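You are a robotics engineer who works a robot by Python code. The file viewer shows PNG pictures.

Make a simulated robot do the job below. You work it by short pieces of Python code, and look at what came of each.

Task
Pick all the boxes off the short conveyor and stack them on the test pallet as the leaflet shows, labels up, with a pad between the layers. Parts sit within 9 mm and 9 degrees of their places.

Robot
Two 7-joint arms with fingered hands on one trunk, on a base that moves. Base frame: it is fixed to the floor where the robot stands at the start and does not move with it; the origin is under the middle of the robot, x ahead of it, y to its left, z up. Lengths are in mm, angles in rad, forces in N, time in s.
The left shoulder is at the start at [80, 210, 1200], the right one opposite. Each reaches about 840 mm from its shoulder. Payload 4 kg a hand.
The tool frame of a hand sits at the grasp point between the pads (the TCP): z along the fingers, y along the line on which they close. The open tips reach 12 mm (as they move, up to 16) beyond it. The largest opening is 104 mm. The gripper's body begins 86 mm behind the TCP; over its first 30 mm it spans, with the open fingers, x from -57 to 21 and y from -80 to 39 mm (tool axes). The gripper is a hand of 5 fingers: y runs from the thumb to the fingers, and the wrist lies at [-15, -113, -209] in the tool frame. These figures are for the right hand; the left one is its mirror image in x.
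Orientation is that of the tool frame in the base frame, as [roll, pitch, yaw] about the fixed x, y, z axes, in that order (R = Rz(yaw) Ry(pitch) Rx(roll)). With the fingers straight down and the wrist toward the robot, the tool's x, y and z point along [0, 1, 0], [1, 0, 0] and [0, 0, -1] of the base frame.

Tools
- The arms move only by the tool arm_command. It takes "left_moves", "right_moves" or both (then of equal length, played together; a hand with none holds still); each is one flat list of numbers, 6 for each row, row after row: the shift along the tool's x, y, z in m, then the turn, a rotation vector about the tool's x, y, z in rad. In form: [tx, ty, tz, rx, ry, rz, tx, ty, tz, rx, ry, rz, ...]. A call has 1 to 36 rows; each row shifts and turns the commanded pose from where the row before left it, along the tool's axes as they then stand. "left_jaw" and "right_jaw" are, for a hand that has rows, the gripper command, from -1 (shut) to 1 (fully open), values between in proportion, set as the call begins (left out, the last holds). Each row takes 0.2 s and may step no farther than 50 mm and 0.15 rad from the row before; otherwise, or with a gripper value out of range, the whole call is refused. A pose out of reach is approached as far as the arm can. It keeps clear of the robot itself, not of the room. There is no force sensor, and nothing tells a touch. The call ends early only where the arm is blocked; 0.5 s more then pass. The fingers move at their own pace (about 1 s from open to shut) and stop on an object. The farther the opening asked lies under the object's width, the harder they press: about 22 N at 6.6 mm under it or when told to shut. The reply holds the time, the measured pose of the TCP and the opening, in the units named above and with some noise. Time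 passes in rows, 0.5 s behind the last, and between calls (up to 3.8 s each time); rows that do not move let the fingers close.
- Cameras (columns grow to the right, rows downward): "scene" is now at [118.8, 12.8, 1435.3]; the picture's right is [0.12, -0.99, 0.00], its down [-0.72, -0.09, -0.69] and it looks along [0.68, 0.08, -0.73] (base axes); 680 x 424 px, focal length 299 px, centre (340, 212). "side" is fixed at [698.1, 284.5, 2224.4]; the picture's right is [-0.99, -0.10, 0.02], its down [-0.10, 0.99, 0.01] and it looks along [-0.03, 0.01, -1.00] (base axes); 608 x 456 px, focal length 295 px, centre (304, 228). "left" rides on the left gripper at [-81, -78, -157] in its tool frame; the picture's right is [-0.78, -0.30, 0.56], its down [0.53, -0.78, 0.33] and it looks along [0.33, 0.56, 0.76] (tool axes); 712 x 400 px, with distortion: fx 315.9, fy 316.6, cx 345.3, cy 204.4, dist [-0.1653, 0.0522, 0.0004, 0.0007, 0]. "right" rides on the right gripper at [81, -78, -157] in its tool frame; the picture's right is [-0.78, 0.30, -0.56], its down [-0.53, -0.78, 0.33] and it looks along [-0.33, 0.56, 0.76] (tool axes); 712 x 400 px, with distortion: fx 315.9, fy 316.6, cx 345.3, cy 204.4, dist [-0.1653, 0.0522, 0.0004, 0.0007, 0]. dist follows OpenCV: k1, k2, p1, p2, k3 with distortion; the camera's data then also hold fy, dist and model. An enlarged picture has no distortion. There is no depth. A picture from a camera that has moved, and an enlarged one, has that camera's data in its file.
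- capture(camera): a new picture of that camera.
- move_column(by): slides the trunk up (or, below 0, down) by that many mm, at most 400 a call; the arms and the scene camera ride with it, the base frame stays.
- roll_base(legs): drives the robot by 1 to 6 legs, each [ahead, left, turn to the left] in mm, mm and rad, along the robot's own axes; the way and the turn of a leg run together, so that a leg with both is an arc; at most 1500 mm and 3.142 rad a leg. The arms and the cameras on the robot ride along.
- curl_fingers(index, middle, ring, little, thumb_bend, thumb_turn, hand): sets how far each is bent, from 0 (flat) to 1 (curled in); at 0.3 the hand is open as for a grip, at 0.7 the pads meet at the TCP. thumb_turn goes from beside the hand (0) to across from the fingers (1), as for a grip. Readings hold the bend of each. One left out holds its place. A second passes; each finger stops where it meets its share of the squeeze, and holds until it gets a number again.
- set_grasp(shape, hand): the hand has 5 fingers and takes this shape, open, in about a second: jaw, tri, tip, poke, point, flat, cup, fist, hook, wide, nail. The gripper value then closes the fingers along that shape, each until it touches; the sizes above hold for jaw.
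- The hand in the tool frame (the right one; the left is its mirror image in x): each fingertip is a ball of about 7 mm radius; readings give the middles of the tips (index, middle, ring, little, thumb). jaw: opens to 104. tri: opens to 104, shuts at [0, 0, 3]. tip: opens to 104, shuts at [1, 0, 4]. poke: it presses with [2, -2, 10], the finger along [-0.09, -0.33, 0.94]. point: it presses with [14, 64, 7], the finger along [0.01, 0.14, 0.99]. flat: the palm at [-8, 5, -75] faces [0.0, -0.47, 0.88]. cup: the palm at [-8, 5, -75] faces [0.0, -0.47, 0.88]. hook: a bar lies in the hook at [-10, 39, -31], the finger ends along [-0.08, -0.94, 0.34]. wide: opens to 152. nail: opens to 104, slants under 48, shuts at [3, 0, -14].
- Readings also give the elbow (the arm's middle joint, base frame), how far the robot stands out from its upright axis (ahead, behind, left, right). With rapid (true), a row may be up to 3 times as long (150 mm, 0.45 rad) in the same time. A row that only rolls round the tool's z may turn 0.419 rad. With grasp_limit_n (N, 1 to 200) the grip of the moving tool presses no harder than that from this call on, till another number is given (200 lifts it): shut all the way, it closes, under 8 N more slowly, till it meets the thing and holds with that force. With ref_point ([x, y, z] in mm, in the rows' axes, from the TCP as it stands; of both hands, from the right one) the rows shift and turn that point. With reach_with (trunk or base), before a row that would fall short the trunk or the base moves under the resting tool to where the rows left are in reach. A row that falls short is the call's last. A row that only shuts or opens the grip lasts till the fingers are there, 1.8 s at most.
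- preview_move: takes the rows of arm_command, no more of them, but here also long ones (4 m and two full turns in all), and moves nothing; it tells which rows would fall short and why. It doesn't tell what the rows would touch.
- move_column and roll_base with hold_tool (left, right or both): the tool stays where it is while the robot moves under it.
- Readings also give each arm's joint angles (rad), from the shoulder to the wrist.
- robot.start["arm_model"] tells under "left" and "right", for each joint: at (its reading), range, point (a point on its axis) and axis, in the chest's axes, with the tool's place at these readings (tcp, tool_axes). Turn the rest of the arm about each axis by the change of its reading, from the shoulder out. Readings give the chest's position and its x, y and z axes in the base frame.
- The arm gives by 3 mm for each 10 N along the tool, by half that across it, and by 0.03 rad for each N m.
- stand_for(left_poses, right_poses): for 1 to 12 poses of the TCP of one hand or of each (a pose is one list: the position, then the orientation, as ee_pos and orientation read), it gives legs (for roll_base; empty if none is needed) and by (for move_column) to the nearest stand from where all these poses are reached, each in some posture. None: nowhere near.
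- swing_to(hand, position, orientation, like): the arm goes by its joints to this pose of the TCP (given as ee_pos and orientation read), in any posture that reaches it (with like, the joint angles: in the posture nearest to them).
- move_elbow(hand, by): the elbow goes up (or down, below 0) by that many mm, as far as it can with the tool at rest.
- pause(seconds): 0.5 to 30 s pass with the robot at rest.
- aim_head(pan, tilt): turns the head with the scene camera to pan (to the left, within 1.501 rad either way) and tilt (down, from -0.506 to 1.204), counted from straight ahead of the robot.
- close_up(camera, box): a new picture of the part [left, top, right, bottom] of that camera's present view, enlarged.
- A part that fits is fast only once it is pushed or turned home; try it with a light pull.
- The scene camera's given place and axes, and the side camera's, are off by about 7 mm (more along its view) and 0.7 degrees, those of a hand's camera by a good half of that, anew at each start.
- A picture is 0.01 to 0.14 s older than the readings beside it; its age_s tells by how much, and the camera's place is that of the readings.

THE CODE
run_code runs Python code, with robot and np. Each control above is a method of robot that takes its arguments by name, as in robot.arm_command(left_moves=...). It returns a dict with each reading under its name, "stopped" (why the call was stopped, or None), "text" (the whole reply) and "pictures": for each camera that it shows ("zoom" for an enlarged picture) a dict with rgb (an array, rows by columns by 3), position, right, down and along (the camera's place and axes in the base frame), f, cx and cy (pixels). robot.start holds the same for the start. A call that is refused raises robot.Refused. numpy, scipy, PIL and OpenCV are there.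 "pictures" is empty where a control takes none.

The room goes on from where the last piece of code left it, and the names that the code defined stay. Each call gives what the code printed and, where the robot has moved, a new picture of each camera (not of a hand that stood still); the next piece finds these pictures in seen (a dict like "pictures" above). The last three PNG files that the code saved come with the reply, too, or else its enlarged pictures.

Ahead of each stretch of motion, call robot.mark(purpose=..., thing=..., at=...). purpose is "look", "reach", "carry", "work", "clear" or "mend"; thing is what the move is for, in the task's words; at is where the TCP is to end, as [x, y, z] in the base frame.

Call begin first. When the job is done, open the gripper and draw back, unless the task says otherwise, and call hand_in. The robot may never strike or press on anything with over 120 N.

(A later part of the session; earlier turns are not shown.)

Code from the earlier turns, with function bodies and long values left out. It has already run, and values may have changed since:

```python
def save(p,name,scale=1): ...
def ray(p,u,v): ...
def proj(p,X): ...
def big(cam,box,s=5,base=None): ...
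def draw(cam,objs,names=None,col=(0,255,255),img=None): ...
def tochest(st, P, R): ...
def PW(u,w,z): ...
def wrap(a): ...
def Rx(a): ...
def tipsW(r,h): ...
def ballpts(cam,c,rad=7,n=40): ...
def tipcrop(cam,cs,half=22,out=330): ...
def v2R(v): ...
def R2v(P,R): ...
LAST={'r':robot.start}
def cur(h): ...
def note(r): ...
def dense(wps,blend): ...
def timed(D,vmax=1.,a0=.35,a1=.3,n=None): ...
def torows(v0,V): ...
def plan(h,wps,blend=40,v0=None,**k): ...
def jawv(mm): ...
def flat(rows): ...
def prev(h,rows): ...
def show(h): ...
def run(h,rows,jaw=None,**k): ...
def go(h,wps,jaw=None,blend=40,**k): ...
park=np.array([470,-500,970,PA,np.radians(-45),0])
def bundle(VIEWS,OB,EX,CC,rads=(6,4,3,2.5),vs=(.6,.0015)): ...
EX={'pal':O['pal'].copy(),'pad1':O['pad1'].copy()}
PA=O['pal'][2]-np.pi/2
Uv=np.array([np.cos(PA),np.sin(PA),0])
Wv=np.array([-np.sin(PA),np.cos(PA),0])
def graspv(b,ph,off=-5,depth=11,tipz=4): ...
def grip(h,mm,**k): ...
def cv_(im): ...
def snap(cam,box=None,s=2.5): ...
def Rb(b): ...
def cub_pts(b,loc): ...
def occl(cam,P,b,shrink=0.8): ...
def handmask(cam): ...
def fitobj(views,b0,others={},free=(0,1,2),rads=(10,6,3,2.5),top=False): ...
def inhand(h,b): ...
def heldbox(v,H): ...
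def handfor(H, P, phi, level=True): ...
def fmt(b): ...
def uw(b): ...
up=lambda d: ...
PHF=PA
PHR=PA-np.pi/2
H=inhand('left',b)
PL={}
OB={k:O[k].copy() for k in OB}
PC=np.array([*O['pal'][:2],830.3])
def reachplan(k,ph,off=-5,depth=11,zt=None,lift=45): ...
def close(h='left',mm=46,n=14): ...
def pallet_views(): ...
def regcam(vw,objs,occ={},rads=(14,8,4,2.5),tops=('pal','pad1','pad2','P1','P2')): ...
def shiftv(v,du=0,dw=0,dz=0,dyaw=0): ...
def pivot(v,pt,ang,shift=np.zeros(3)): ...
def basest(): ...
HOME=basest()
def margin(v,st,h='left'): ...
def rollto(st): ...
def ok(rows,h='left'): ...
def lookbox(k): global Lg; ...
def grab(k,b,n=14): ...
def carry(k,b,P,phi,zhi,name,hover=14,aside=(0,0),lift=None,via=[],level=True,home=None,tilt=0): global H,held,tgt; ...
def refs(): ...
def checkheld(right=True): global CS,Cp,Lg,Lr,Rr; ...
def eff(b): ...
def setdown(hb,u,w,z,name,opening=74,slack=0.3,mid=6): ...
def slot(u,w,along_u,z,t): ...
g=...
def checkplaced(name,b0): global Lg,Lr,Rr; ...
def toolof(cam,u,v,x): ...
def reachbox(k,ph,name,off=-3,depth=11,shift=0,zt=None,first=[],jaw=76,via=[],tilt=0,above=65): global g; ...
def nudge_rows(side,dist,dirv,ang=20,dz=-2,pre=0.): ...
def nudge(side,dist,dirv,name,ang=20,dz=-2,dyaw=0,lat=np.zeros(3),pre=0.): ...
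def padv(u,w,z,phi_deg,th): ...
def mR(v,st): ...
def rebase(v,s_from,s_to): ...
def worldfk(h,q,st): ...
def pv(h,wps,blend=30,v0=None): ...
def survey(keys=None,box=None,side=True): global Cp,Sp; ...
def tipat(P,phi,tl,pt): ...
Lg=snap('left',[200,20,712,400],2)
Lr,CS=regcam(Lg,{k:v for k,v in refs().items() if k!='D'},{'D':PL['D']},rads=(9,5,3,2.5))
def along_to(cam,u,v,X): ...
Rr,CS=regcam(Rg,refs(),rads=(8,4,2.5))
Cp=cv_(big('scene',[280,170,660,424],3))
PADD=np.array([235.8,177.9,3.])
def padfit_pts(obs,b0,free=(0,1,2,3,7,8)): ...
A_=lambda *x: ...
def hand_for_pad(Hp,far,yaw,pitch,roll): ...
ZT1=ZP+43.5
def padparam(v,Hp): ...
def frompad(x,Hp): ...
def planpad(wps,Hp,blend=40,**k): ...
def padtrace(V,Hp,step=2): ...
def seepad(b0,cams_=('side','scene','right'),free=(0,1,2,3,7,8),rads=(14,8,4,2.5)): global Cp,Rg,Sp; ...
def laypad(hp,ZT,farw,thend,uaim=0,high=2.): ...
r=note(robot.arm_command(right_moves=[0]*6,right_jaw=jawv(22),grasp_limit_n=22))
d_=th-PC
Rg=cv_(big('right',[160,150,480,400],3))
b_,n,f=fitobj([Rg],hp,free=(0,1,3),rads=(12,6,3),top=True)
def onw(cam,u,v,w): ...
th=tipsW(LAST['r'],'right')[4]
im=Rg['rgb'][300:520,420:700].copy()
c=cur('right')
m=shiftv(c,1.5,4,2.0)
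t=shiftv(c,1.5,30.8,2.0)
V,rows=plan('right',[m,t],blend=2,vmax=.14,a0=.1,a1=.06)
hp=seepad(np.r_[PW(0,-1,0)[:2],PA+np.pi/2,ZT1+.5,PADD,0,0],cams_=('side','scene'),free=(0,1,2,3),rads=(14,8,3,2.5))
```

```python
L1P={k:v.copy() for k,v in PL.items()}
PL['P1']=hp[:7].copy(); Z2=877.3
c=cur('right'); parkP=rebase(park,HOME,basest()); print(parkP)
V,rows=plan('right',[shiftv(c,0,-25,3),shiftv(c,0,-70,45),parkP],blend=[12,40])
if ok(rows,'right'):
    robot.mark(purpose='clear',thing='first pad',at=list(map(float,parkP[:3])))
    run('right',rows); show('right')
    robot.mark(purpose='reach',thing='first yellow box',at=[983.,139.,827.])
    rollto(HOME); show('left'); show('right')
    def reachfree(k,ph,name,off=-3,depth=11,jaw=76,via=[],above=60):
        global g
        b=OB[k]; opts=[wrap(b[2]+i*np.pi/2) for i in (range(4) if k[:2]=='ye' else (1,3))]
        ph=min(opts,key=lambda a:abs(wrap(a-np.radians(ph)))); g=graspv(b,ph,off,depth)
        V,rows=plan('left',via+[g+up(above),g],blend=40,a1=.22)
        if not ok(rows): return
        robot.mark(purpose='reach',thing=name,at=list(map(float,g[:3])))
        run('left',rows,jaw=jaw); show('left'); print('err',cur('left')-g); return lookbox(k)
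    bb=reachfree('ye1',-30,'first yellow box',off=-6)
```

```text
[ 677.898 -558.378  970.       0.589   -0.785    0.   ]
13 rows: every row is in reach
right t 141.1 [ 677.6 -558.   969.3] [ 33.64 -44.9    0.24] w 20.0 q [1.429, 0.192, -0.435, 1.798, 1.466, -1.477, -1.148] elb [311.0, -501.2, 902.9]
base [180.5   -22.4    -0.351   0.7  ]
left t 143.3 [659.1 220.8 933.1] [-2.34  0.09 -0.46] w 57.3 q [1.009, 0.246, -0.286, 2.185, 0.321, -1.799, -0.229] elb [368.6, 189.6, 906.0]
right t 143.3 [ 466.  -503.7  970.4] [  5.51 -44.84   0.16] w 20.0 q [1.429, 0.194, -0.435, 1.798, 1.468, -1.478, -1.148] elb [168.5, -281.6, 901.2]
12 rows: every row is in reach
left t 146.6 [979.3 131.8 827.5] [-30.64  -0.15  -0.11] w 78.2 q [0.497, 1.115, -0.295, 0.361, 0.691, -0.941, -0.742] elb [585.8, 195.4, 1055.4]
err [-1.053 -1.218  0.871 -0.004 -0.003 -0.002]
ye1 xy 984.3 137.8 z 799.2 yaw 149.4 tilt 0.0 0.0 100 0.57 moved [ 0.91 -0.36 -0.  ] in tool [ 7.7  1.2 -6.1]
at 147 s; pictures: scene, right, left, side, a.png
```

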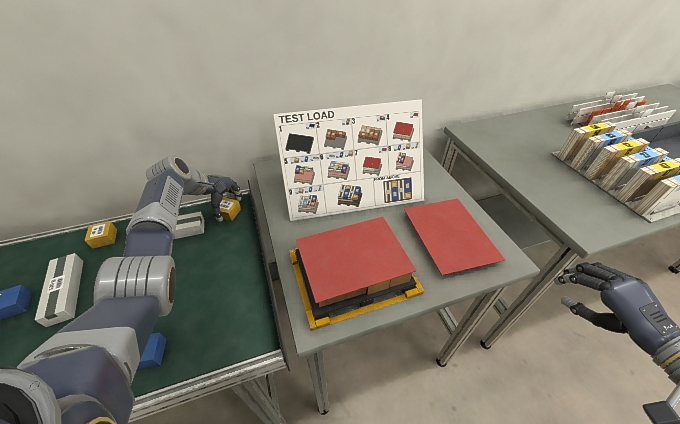

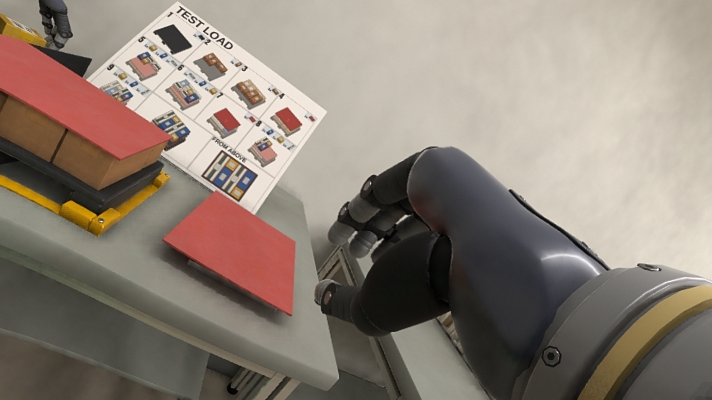

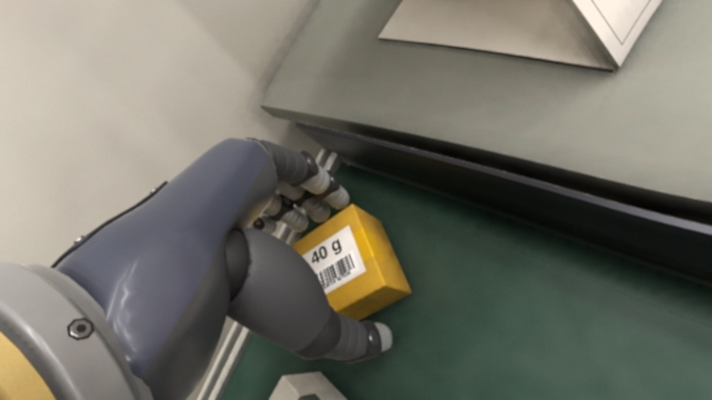

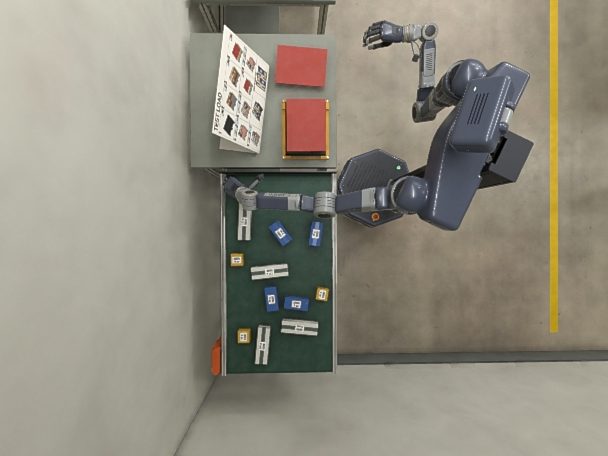

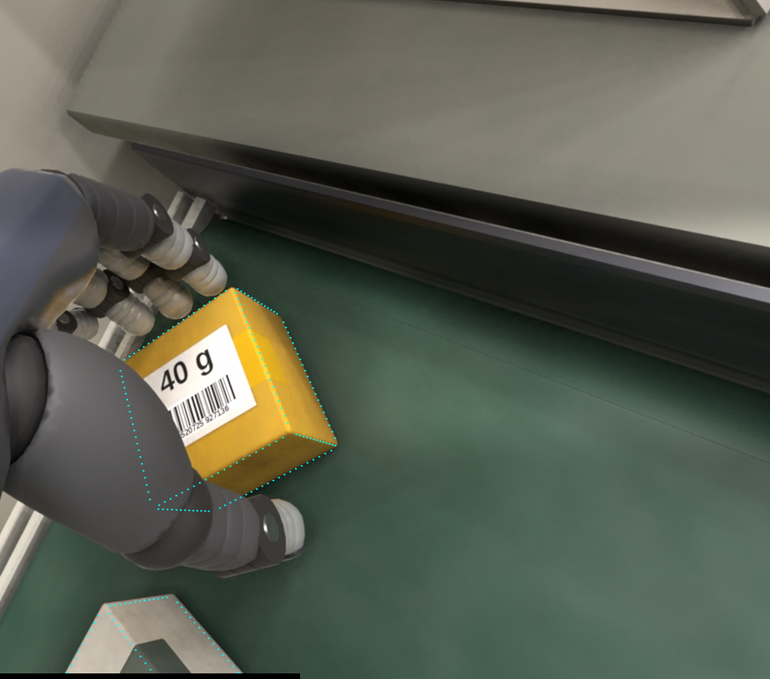

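```python
def refs():
    return {**EX,**PL}
b=grab('ye1',bb[0],n=12)
if carry('ye1',b,PW(0,29,Z2+1.5),PHF,940,'first yellow box',hover=15,lift=905,via=[np.array([810,30,940,-.2,0,0])]): hb=checkheld()
```

```text
left t 148.1 [979.3 131.8 827.3] [-30.64  -0.15  -0.11] w 47.0 q [0.497, 1.115, -0.295, 0.36, 0.691, -0.941, -0.742] elb [585.8, 195.4, 1055.4]
[[-6.2, 30.5, 4.3], [10.7, 31.5, 2.6], [27.8, 29.6, 0.3], [42.1, 25.7, -11.7], [-0.9, -32.3, 2.8]]
ye1 xy 982.5 138.3 z 799.2 yaw 151.8 tilt 0.0 0.0 93 0.7 moved [-1.84  0.5   0.04] in tool [ 7.2 -0.6 -6.3]
14 rows: every row is in reach
left t 152.2 [ 695.3 -153.1  922.1] [ 3.28 -0.21  0.29] w 47.3 q [-0.079, 0.684, -0.63, 1.587, -0.185, -1.826, 0.986] elb [496.4, 88.7, 957.9]
err [ 1.26  -0.548  0.247 -0.001 -0.001  0.007] [[-6.2, 30.5, 4.3], [10.7, 31.5, 2.6], [28.0, 30.4, -0.5], [42.1, 25.7, -11.7], [1.4, -34.0, 4.1]]
pred  u 1.2 w 28.5 z 894.1 dyaw -0.1 tilt -0.4 0.1
cam shift uw -1.2 0.3 0.0 [ 0.01 -0.15  0.1 ] 281 0.92
hand  u 2.0 w 29.9 z 891.5 dyaw -1.4 tilt -0.8 0.7 98 0.92
cam shift uw -3.5 0.2 0.2 [-0.07 -0.13 -0.03] 694 0.76
right u 3.6 w 31.5 z 891.5 dyaw -2.6 tilt -0.8 0.7 126 0.82
at 152 s; pictures: scene, left, side, a.png, b.png
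```

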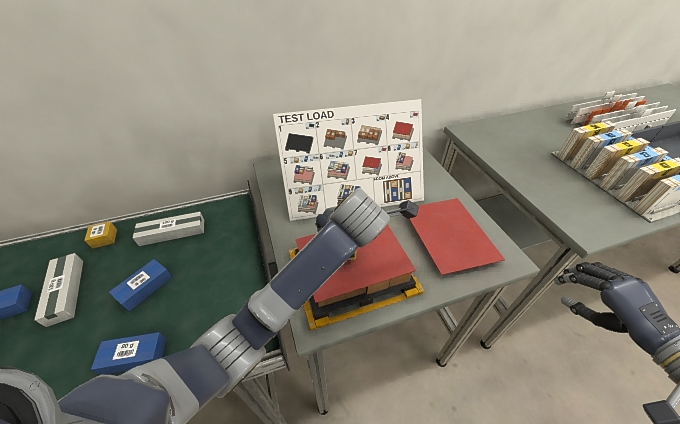

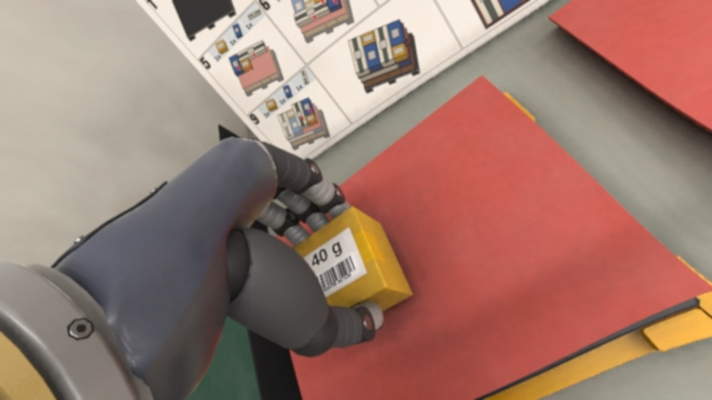

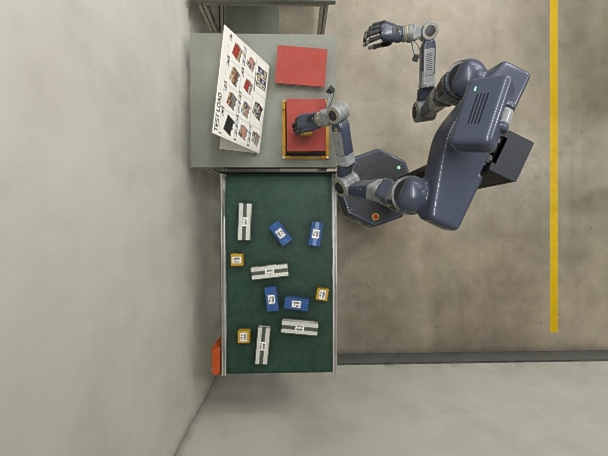

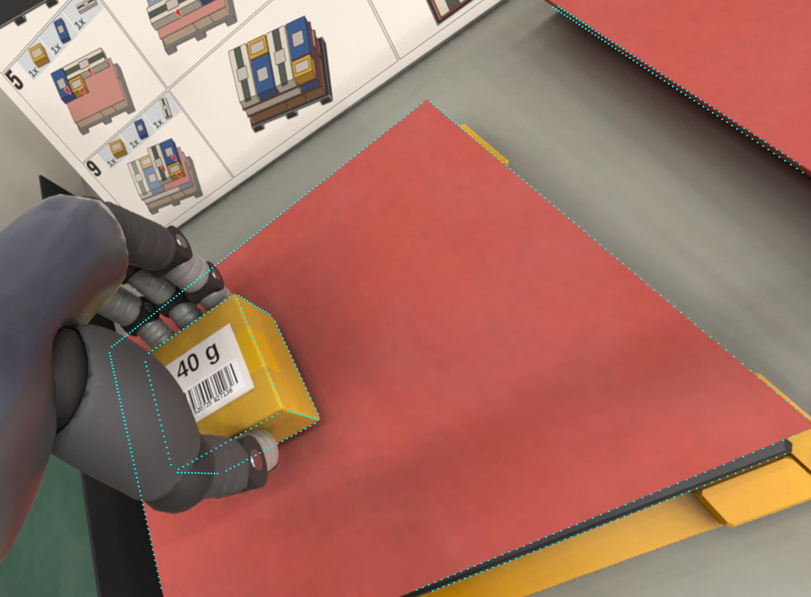

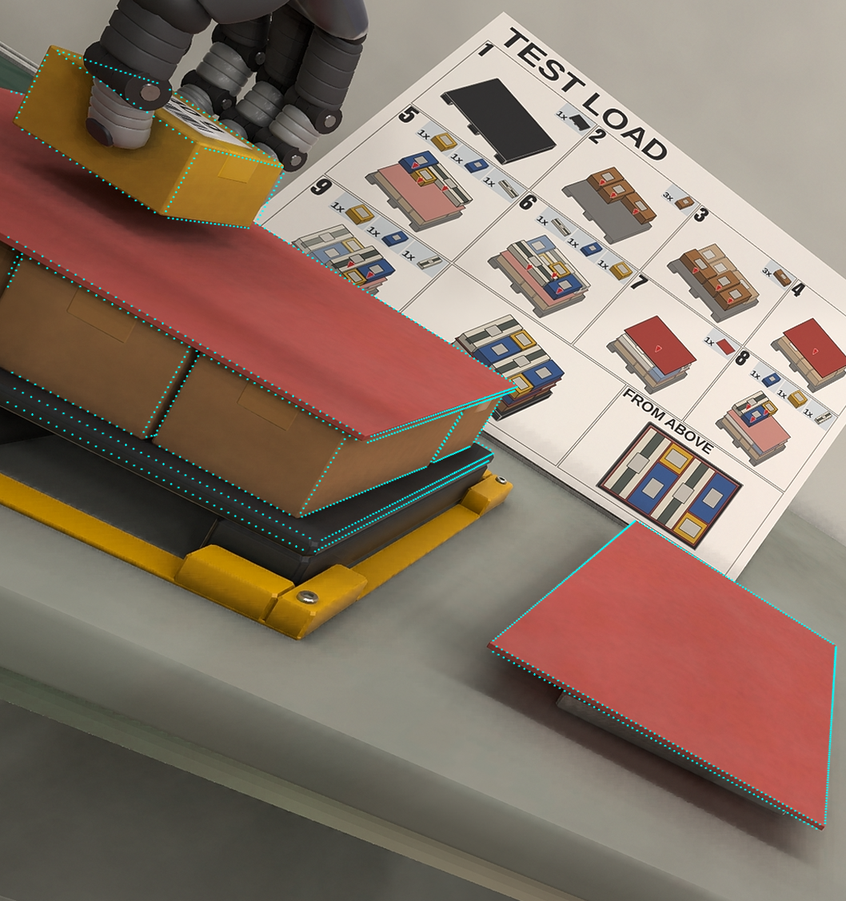

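```python
def checkheld(right=True):
    global Lg,Cp,Lr,CS,Rr
    Lg=snap('left',[200,20,712,400],2); b0=heldbox(cur('left'),H); print('pred ',uw(b0))
    Lr,CS=regcam(Lg,refs(),{'h':b0},rads=(9,5,3,2.5))
    b0[[0,1,3]]+=CS[:3]
    b,n,f=fitobj([Lr],b0,others=PL,free=(0,1,2,3,7,8),rads=(8,4,2.5)); print('hand ',uw(b),n,f)
    if right:
        Rr,_=regcam(cv_(big('right',[0,0,300,330],3)),refs(),{'h':b},rads=(8,4,2.5))
        b,n,f=fitobj([Lr,Rr],b,others=PL,free=(0,1,2,3,7,8),rads=(6,4,2.5)); print('joint',uw(b),n,f)
        save(draw(Rr,{**refs(),'h':b}),'b.png',.7)
    save(draw(Lr,{**refs(),'h':b}),'a.png',.7)
    return b
hb,n,f=fitobj([Lr,Rr],hb,others=PL,free=(0,1,2,3,7,8),rads=(6,4,2.5)); print(uw(hb),n,f)
setdown(hb,0.3,28.3,Z2,'first yellow box',opening=72,slack=0); PL['y21']=slot(0,29,False,Z2,'ye')
bb=reachbox('bl1',-3,'first blue box',off=18,zt=950)
survey(['y21','P1'])
```

```text
u 1.3 w 29.8 z 892.2 dyaw -1.1 tilt -0.9 0.5 219 0.77
move -0.8 -1.1 -14.9 1.1
left t 153.3 [ 694.5 -155.   907.9] [ 4.19 -0.32  0.29] w 48.1 q [-0.07, 0.668, -0.66, 1.567, -0.19, -1.805, 1.026] elb [492.6, 88.9, 955.3]
err [-0.091 -0.673  0.741 -0.003 -0.002  0.   ]
left t 154.4 [ 694.8 -153.9  905.7] [ 4.25 -0.15  0.34] w 70.1 q [-0.07, 0.667, -0.66, 1.566, -0.19, -1.805, 1.028] elb [492.6, 88.9, 955.3]
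[[-6.9, 43.1, 3.6], [11.1, 42.1, 3.5], [28.2, 43.0, 0.3], [42.2, 42.7, -13.1], [-0.3, -43.8, 2.9]] [0.43, 0.43, 0.43, 0.44, 0.43, 0.99]
17 rows: every row is in reach
left t 158.3 [600.4 333.4 825.1] [-3.25  0.03 -0.17] w 75.4 q [1.26, 0.031, 0.003, 1.937, 0.524, -1.569, -0.864] elb [321.7, 145.5, 899.5]
err [-2.173 -0.774 -1.518  0.004  0.001 -0.003]
bl1 xy 601.4 316.5 z 799.2 yaw 86.5 tilt 0.0 0.0 158 0.87 moved [-0.07  0.31 -0.  ] in tool [-16.8   2.   -8.5]
cam shift uw 0.4 0.6 -1.3 [-0.1  -0.03 -0.05] 434 0.96
y21 u 0.4 w 28.1 z 877.3 dyaw -0.4 273 0.97
P1 u -0.6 w 0.8 z 874.4 dyaw 0.5 551 0.96
at 158 s; pictures: scene, left, side, a.png, b.png, c.png
```

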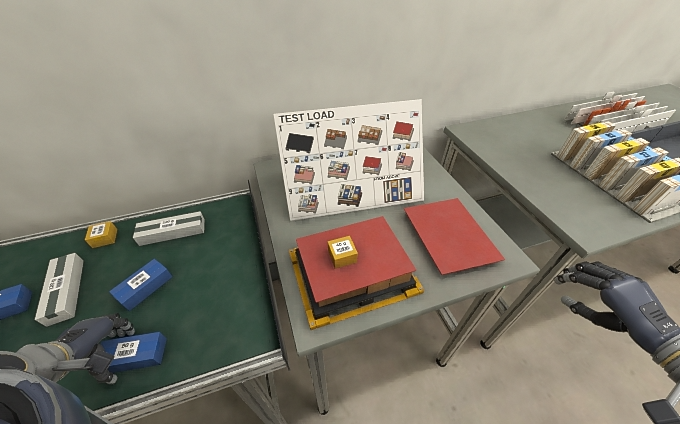

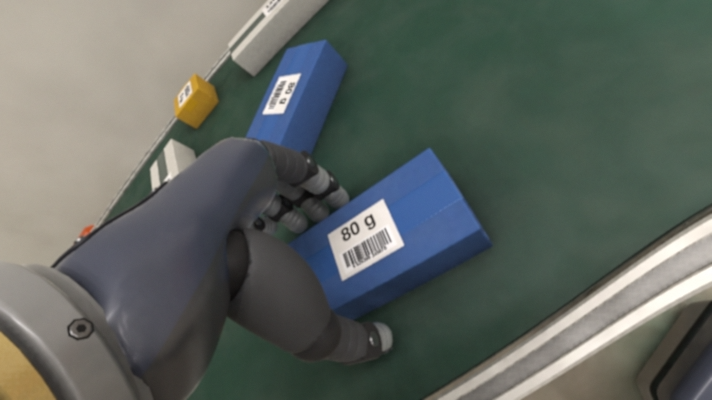

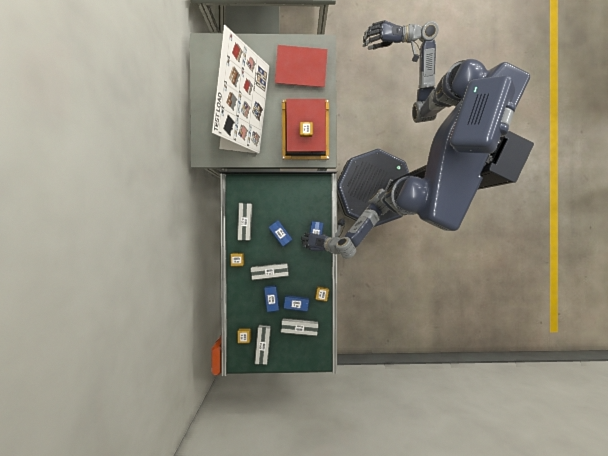

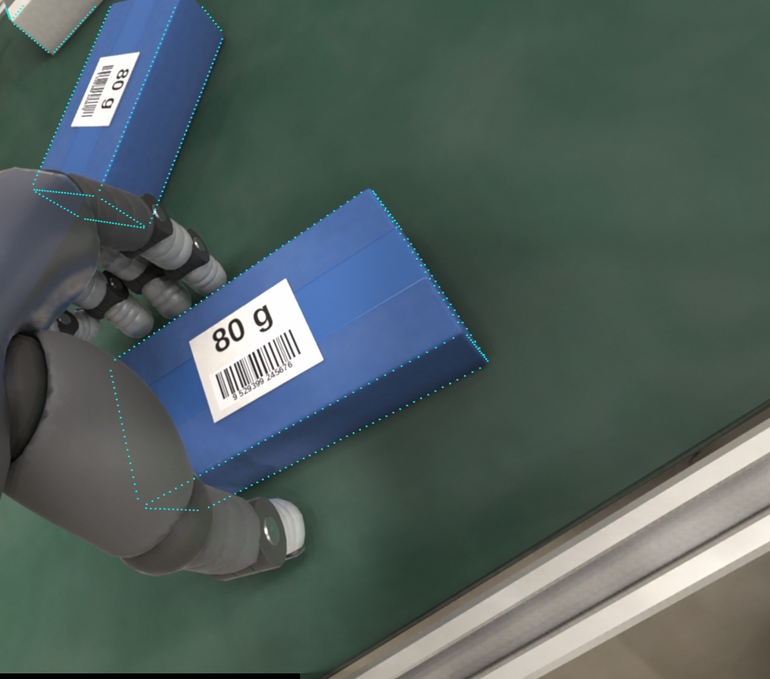

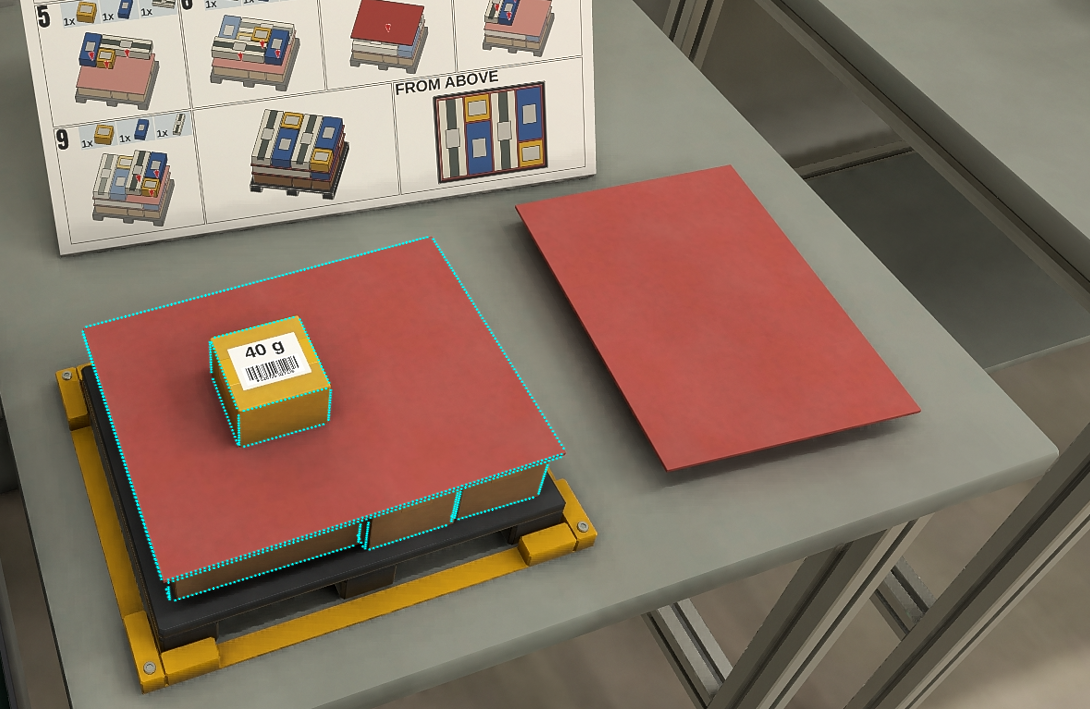

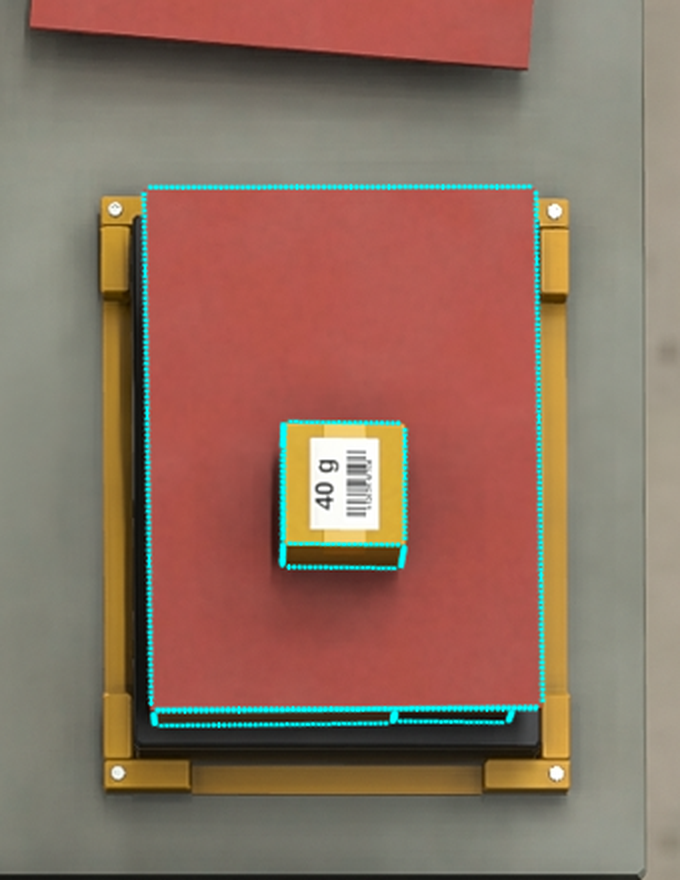

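```python
b=grab('bl1',bb[0],n=18)
if carry('bl1',b,PW(29,87,Z2+1.5),PHR,958,'first blue box',hover=16,aside=(3,6),lift=915): hb=checkheld()
```

```text
left t 160.3 [599.9 331.7 825.7] [-3.14 -0.03 -0.11] w 48.1 q [1.26, 0.028, 0.003, 1.943, 0.522, -1.569, -0.862] elb [318.6, 141.5, 900.3]
[[-6.2, 31.4, 4.6], [11.4, 31.5, 3.6], [28.0, 31.5, -0.2], [42.0, 30.1, -12.2], [-0.7, -33.0, 3.4]]
bl1 xy 600.7 315.2 z 799.2 yaw 88.2 tilt 0.0 0.0 147 0.83 moved [-0.68 -1.33  0.03] in tool [-16.5   1.7  -7.9]
16 rows: every row is in reach
left t 164.0 [733.6 -73.1 921.8] [-85.65   0.03   0.11] w 48.6 q [0.401, 0.749, -0.487, 1.422, 0.902, -1.669, -0.824] elb [519.1, 171.3, 969.0]
err [-1.081  2.367  0.547 -0.002  0.001  0.004] [[-6.2, 31.4, 4.6], [11.4, 31.5, 3.6], [28.0, 31.5, -0.2], [42.0, 30.1, -12.2], [-0.7, -33.0, 3.4]]
pred  u 31.3 w 95.5 z 895.3 dyaw -0.1 tilt 0.1 -0.2
cam shift uw 1.7 3.8 -0.2 [-0.37  0.44  0.11] 604 0.84
hand  u 31.7 w 96.6 z 893.3 dyaw -0.0 tilt 0.2 -0.5 154 0.91
cam shift uw 0.8 1.6 2.2 [-0.25  0.41 -0.05] 761 0.7
joint u 31.7 w 96.8 z 893.8 dyaw 0.1 tilt 0.3 -0.6 208 0.8
at 164 s; pictures: scene, left, side, b.png, a.png
```

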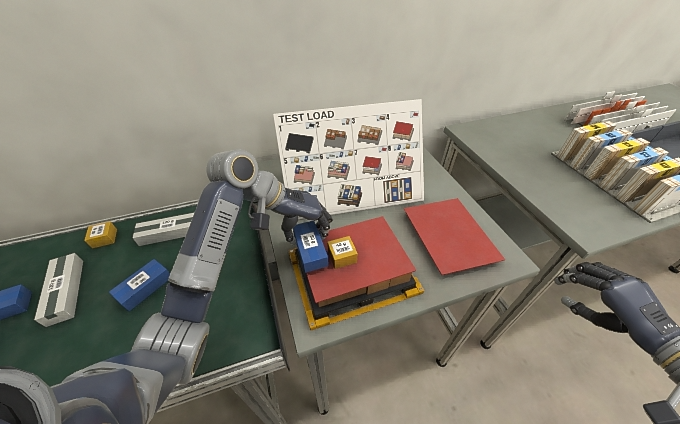

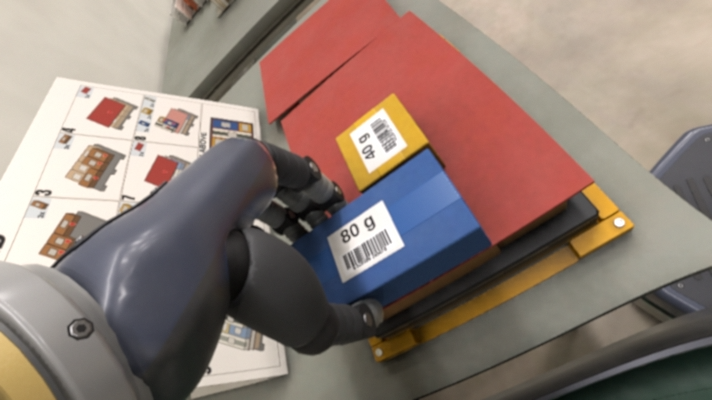

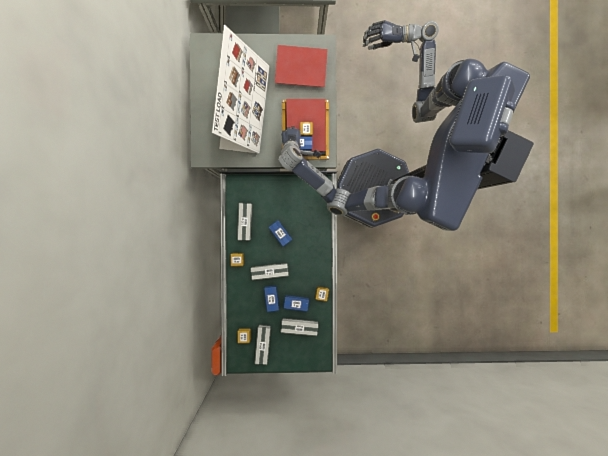

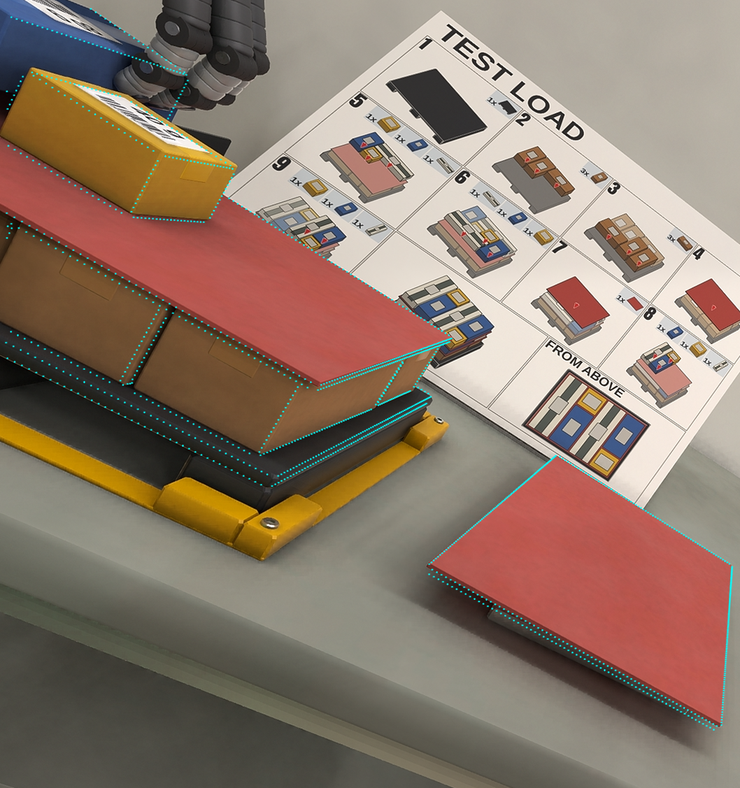

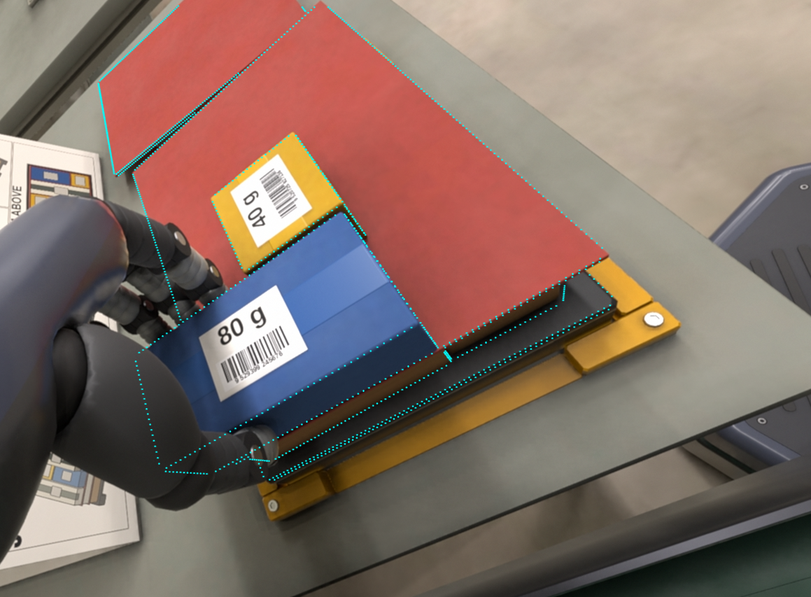

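```python
setdown(hb,29.5,87.8,Z2,'first blue box',opening=70,slack=0); PL['b21']=slot(29,87,True,Z2,'bl')
bb=reachbox('wh1',3,'first white box',off=-3,zt=950)
survey(['y21','b21'])
```

```text
move -1.9 -8.9 -16.5 0
left t 164.9 [731.7 -82.5 906. ] [-85.53   0.03   0.11] w 48.7 q [0.387, 0.723, -0.497, 1.407, 0.883, -1.625, -0.836] elb [513.8, 166.3, 964.5]
err [-0.859 -0.336  0.676  0.002  0.    -0.   ]
left t 166.1 [732.6 -82.1 904.4] [-85.53   0.03   0.11] w 69.2 q [0.387, 0.719, -0.497, 1.405, 0.883, -1.625, -0.84] elb [510.1, 167.2, 965.5]
[[-6.2, 42.7, 4.1], [10.8, 41.8, 4.0], [27.8, 42.0, 0.4], [41.8, 43.2, -13.0], [0.0, -42.9, 3.0]] [0.43, 0.43, 0.43, 0.44, 0.43, 0.99]
18 rows: every row is in reach
left t 170.2 [940.2 287.  825.3] [2.71 0.32 0.17] w 75.1 q [0.733, 0.888, -0.258, 0.764, 0.311, -1.0, -0.188] elb [534.8, 240.3, 995.2]
err [ 0.185 -1.021 -1.44  -0.007  0.006  0.003]
wh1 xy 941.1 292.1 z 799.2 yaw 93.0 tilt 0.0 0.0 178 0.67 moved [ 1.27  1.11 -0.  ] in tool [ 5.1  1.1 -8.4]
cam shift uw 0.4 0.5 -1.2 [-0.09 -0.03 -0.04] 434 0.96
y21 u 0.5 w 28.1 z 877.3 dyaw -0.6 235 0.93
b21 u 29.7 w 87.1 z 877.3 dyaw -0.0 365 0.92
at 170 s; pictures: scene, left, side, a.png, b.png, c.png
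```

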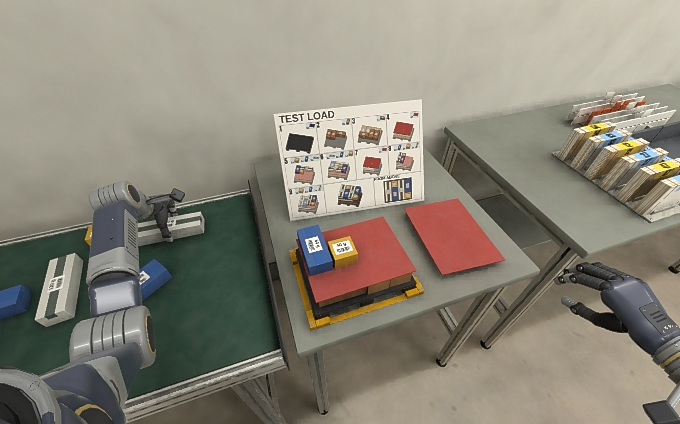

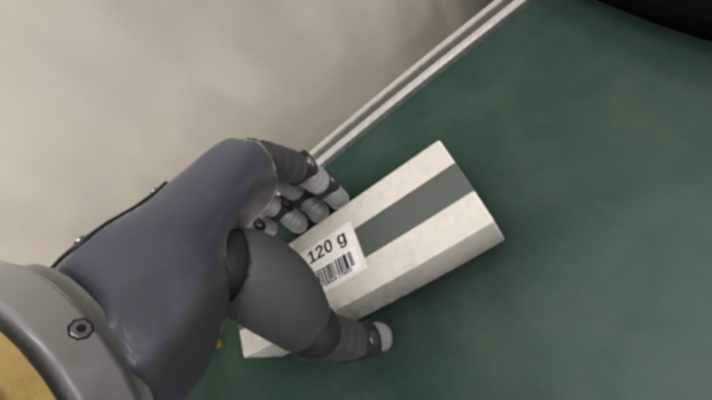

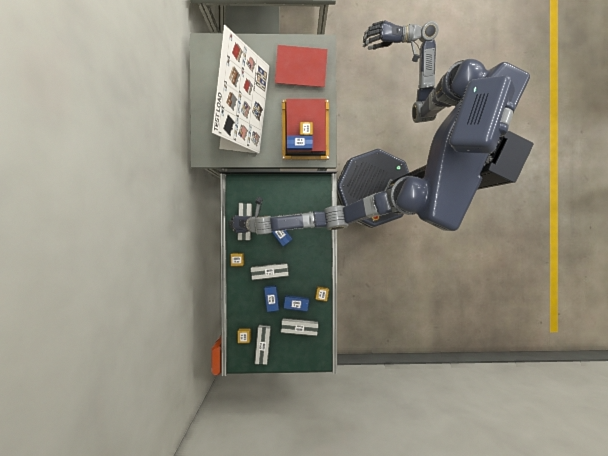

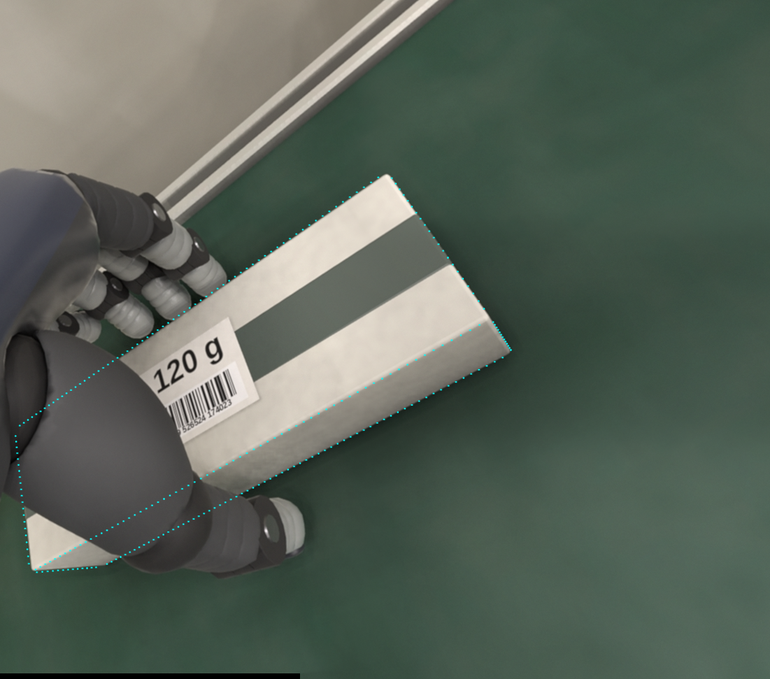

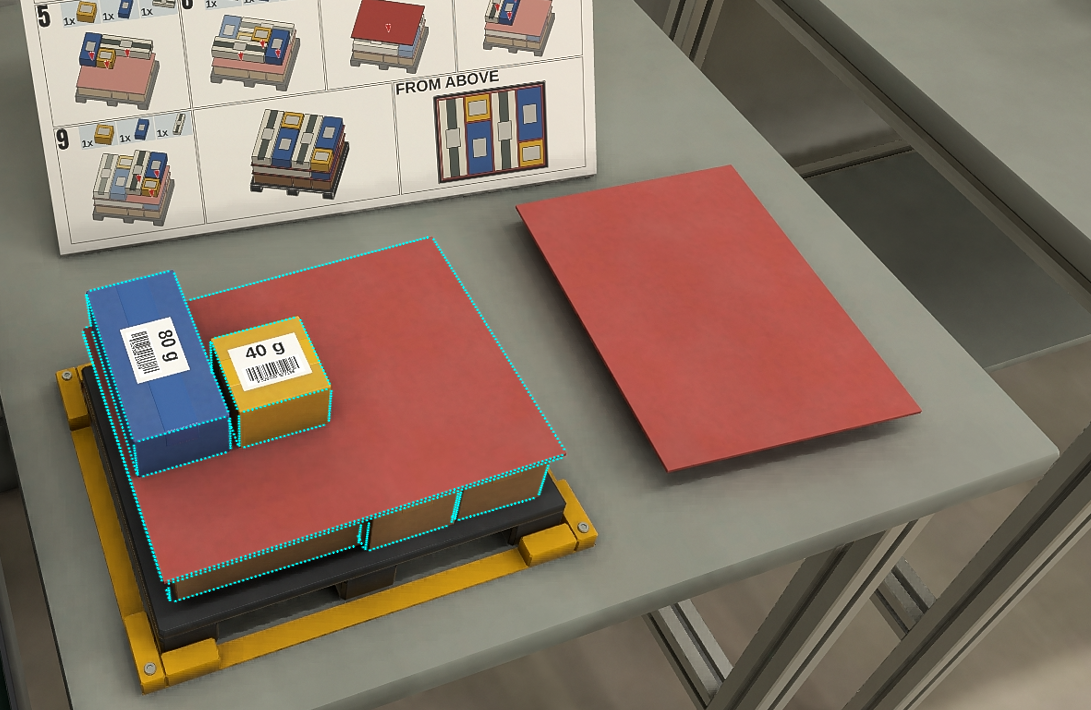

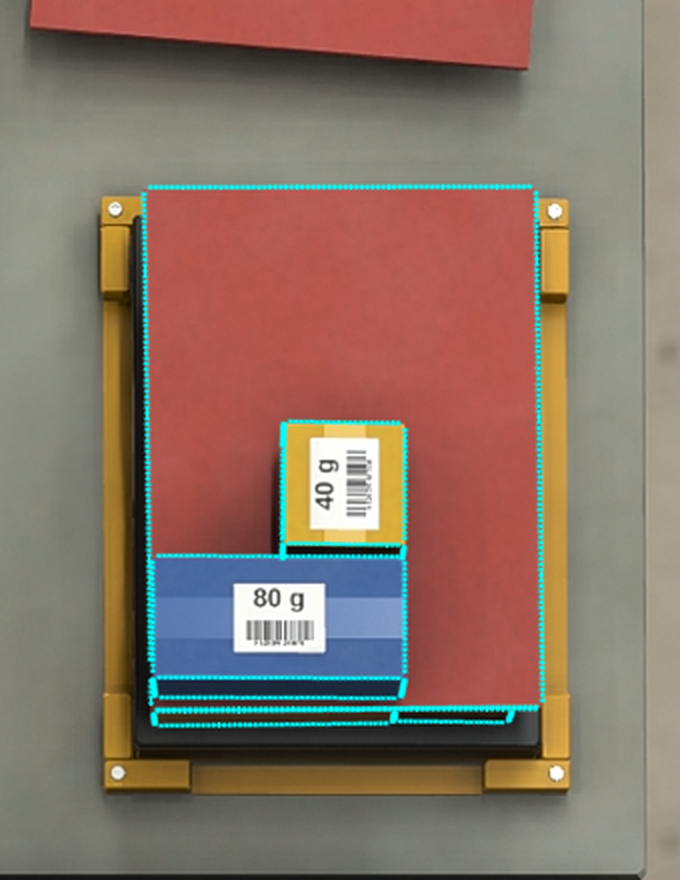

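```python
b=grab('wh1',bb[0],n=18)
if carry('wh1',b,PW(58,-29,Z2+1.5),PHF,963,'first white box',hover=17,aside=(7,-8),lift=915,via=[np.array([810,110,965,.08,0,0])]): hb=checkheld()
```

```text
left t 172.2 [940.2 286.8 825.4] [2.82 0.32 0.  ] w 47.5 q [0.733, 0.888, -0.258, 0.764, 0.311, -1.002, -0.187] elb [534.8, 240.3, 995.2]
[[-5.8, 29.9, 3.9], [11.3, 30.4, 3.5], [27.5, 29.6, 0.7], [42.8, 29.8, -12.2], [-0.4, -33.5, 3.3]]
wh1 xy 939.4 291.2 z 799.2 yaw 94.4 tilt 0.0 0.0 168 0.7 moved [-1.68 -0.91  0.02] in tool [ 4.4 -0.6 -8.3]
18 rows: every row is in reach
left t 177.0 [ 767.5 -209.4  922.3] [4.65 0.15 0.  ] w 48.1 q [-0.194, 0.922, -0.548, 1.152, -0.122, -1.644, 1.023] elb [532.8, 43.8, 1004.3]
err [ 2.314 -0.498  0.347  0.008 -0.003  0.   ] [[-5.8, 29.9, 3.9], [11.3, 30.4, 3.5], [28.3, 30.8, 0.7], [41.7, 29.8, -11.9], [-1.1, -34.0, 3.1]]
pred  u 67.3 w -37.7 z 896.1 dyaw 0.5 tilt -0.2 0.0
cam shift uw -0.9 0.9 -1.3 [-0.36 -0.02 -0.01] 239 0.94
hand  u 67.2 w -37.8 z 894.2 dyaw 0.5 tilt 0.0 0.1 177 0.93
cam shift uw -0.7 5.5 0.2 [-0.39 -0.09 -0.48] 875 0.6
joint u 67.0 w -38.1 z 895.4 dyaw 0.3 tilt -0.4 0.6 407 0.76
at 177 s; pictures: scene, left, side, b.png, a.png
```

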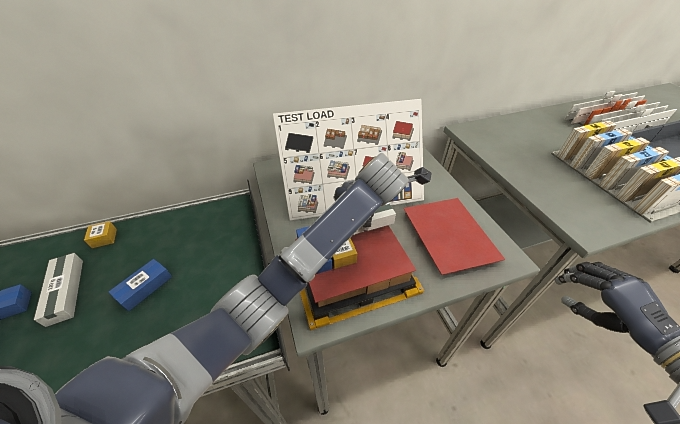

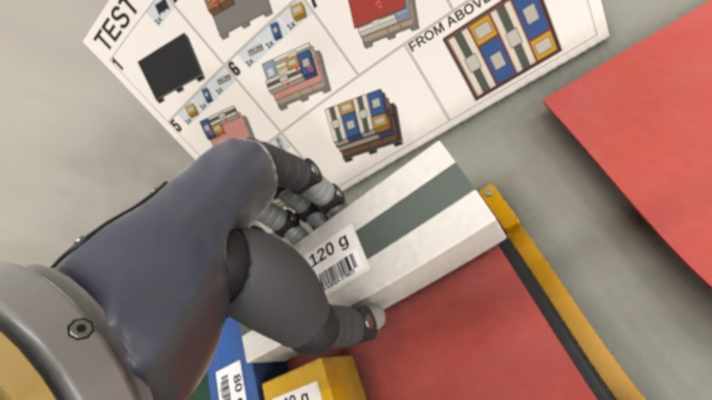

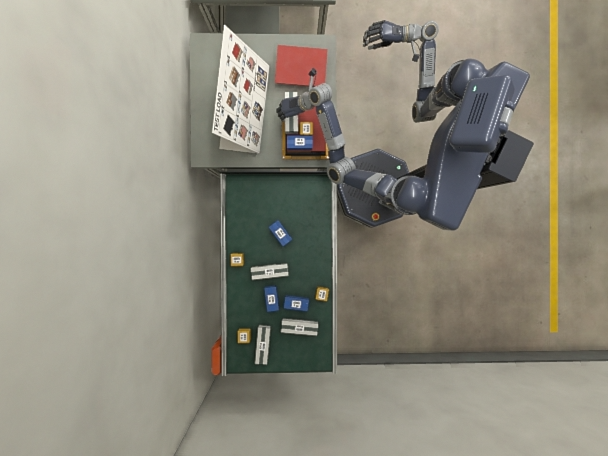

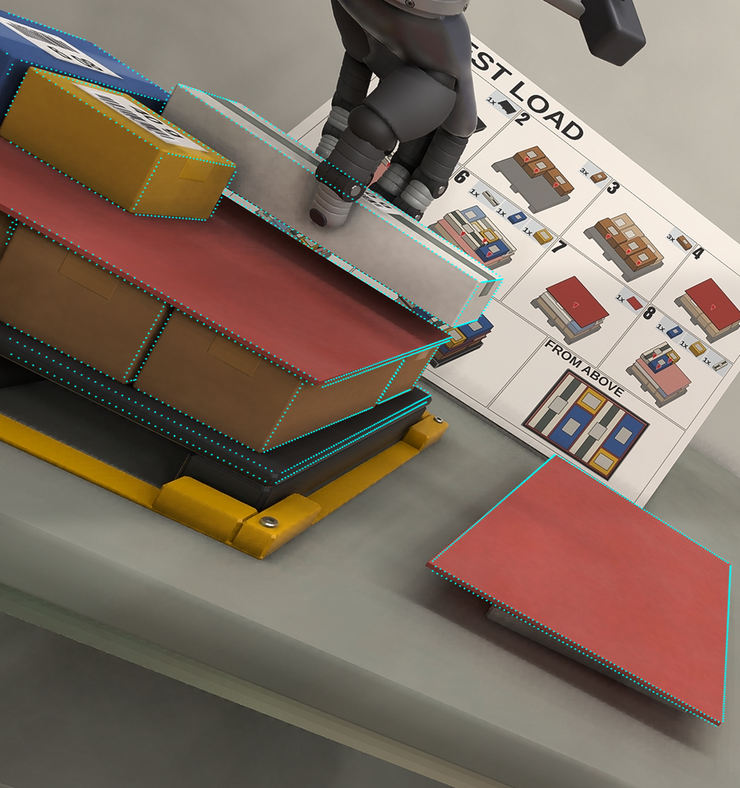

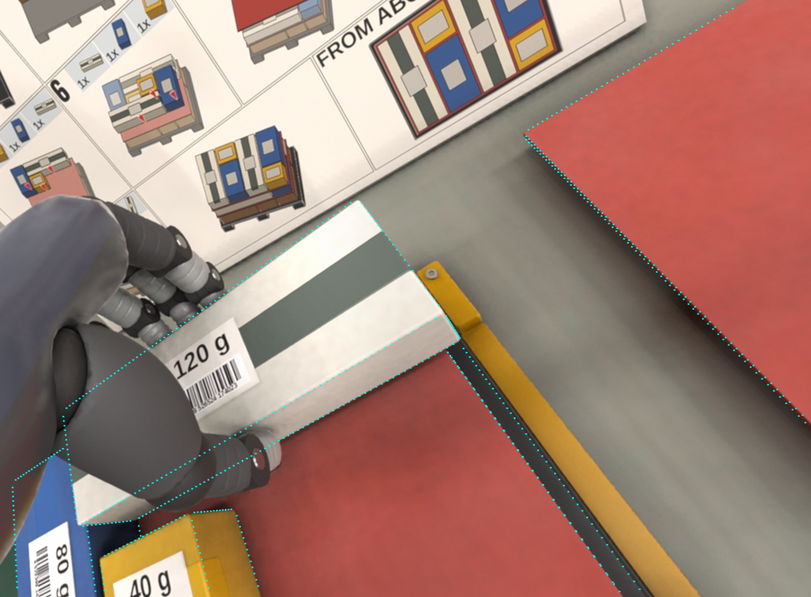

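```python
setdown(hb,59,-29.8,Z2,'first white box',opening=68,slack=-.3); PL['w21']=slot(58.5,-29,False,Z2,'wh')
_graspv=graspv
def graspv(b,ph,off=-5,depth=11,tipz=4):
    v=_graspv(b,ph,off,depth,tipz); v[5]=np.radians(ROLL); return v
ROLL=7
bb=reachbox('ye2',7,'second yellow box',off=-10,depth=11.5,zt=950,shift=150,above=68,via=[np.array([800,60,945,.1,0,0.05])])
ROLL=0
survey(['y21','b21','w21'])
```

```text
move -7.8 8.0 -18.4 0
left t 178.0 [ 758.4 -201.2  904.5] [4.65 0.15 0.  ] w 48.1 q [-0.178, 0.86, -0.559, 1.194, -0.14, -1.63, 1.033] elb [522.7, 52.4, 993.7]
err [-0.516  1.     0.554  0.     0.     0.   ]
left t 179.2 [ 758.7 -200.5  903.3] [4.65 0.15 0.  ] w 69.4 q [-0.178, 0.857, -0.559, 1.194, -0.141, -1.63, 1.033] elb [521.4, 51.9, 991.7]
[[-6.2, 41.3, 4.0], [11.1, 40.4, 3.3], [27.9, 42.0, 0.0], [42.3, 41.9, -12.8], [0.0, -42.6, 3.0]] [0.44, 0.44, 0.44, 0.45, 0.43, 0.99]
16 rows: every row is in reach
left t 183.6 [970.9 304.3 891.6] [ 6.42 -0.09  6.7 ] w 78.5 q [0.696, 1.063, -0.304, 0.691, 0.192, -1.073, -0.066] elb [564.0, 242.1, 1039.7]
base [171.3   131.1    -0.346   2.   ]
5 rows: every row is in reach
left t 186.9 [961.7 462.2 826.1] [7.07 0.09 6.99] w 78.5 q [0.677, 1.035, -0.298, 0.506, 0.183, -0.869, -0.077] elb [550.3, 389.9, 1034.3]
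err [ 2.087 -0.011 -0.029  0.003  0.002 -0.   ]
ye2 xy 960.1 473.0 z 799.2 yaw -173.5 tilt 0.0 0.0 99 0.78 moved [ 1.64  0.84 -0.01] in tool [11.7 -0.3 -6.1]
cam shift uw 1.4 1.1 1.5 [-0.01  0.09 -0.08] 433 0.98
y21 u 1.1 w 28.3 z 877.3 dyaw -0.8 224 0.79
b21 u 30.4 w 87.5 z 877.3 dyaw -0.1 365 0.92
w21 u 60.1 w -29.8 z 877.3 dyaw 0.8 367 0.73
at 187 s; pictures: scene, right, left, side, a.png, b.png, c.png
```

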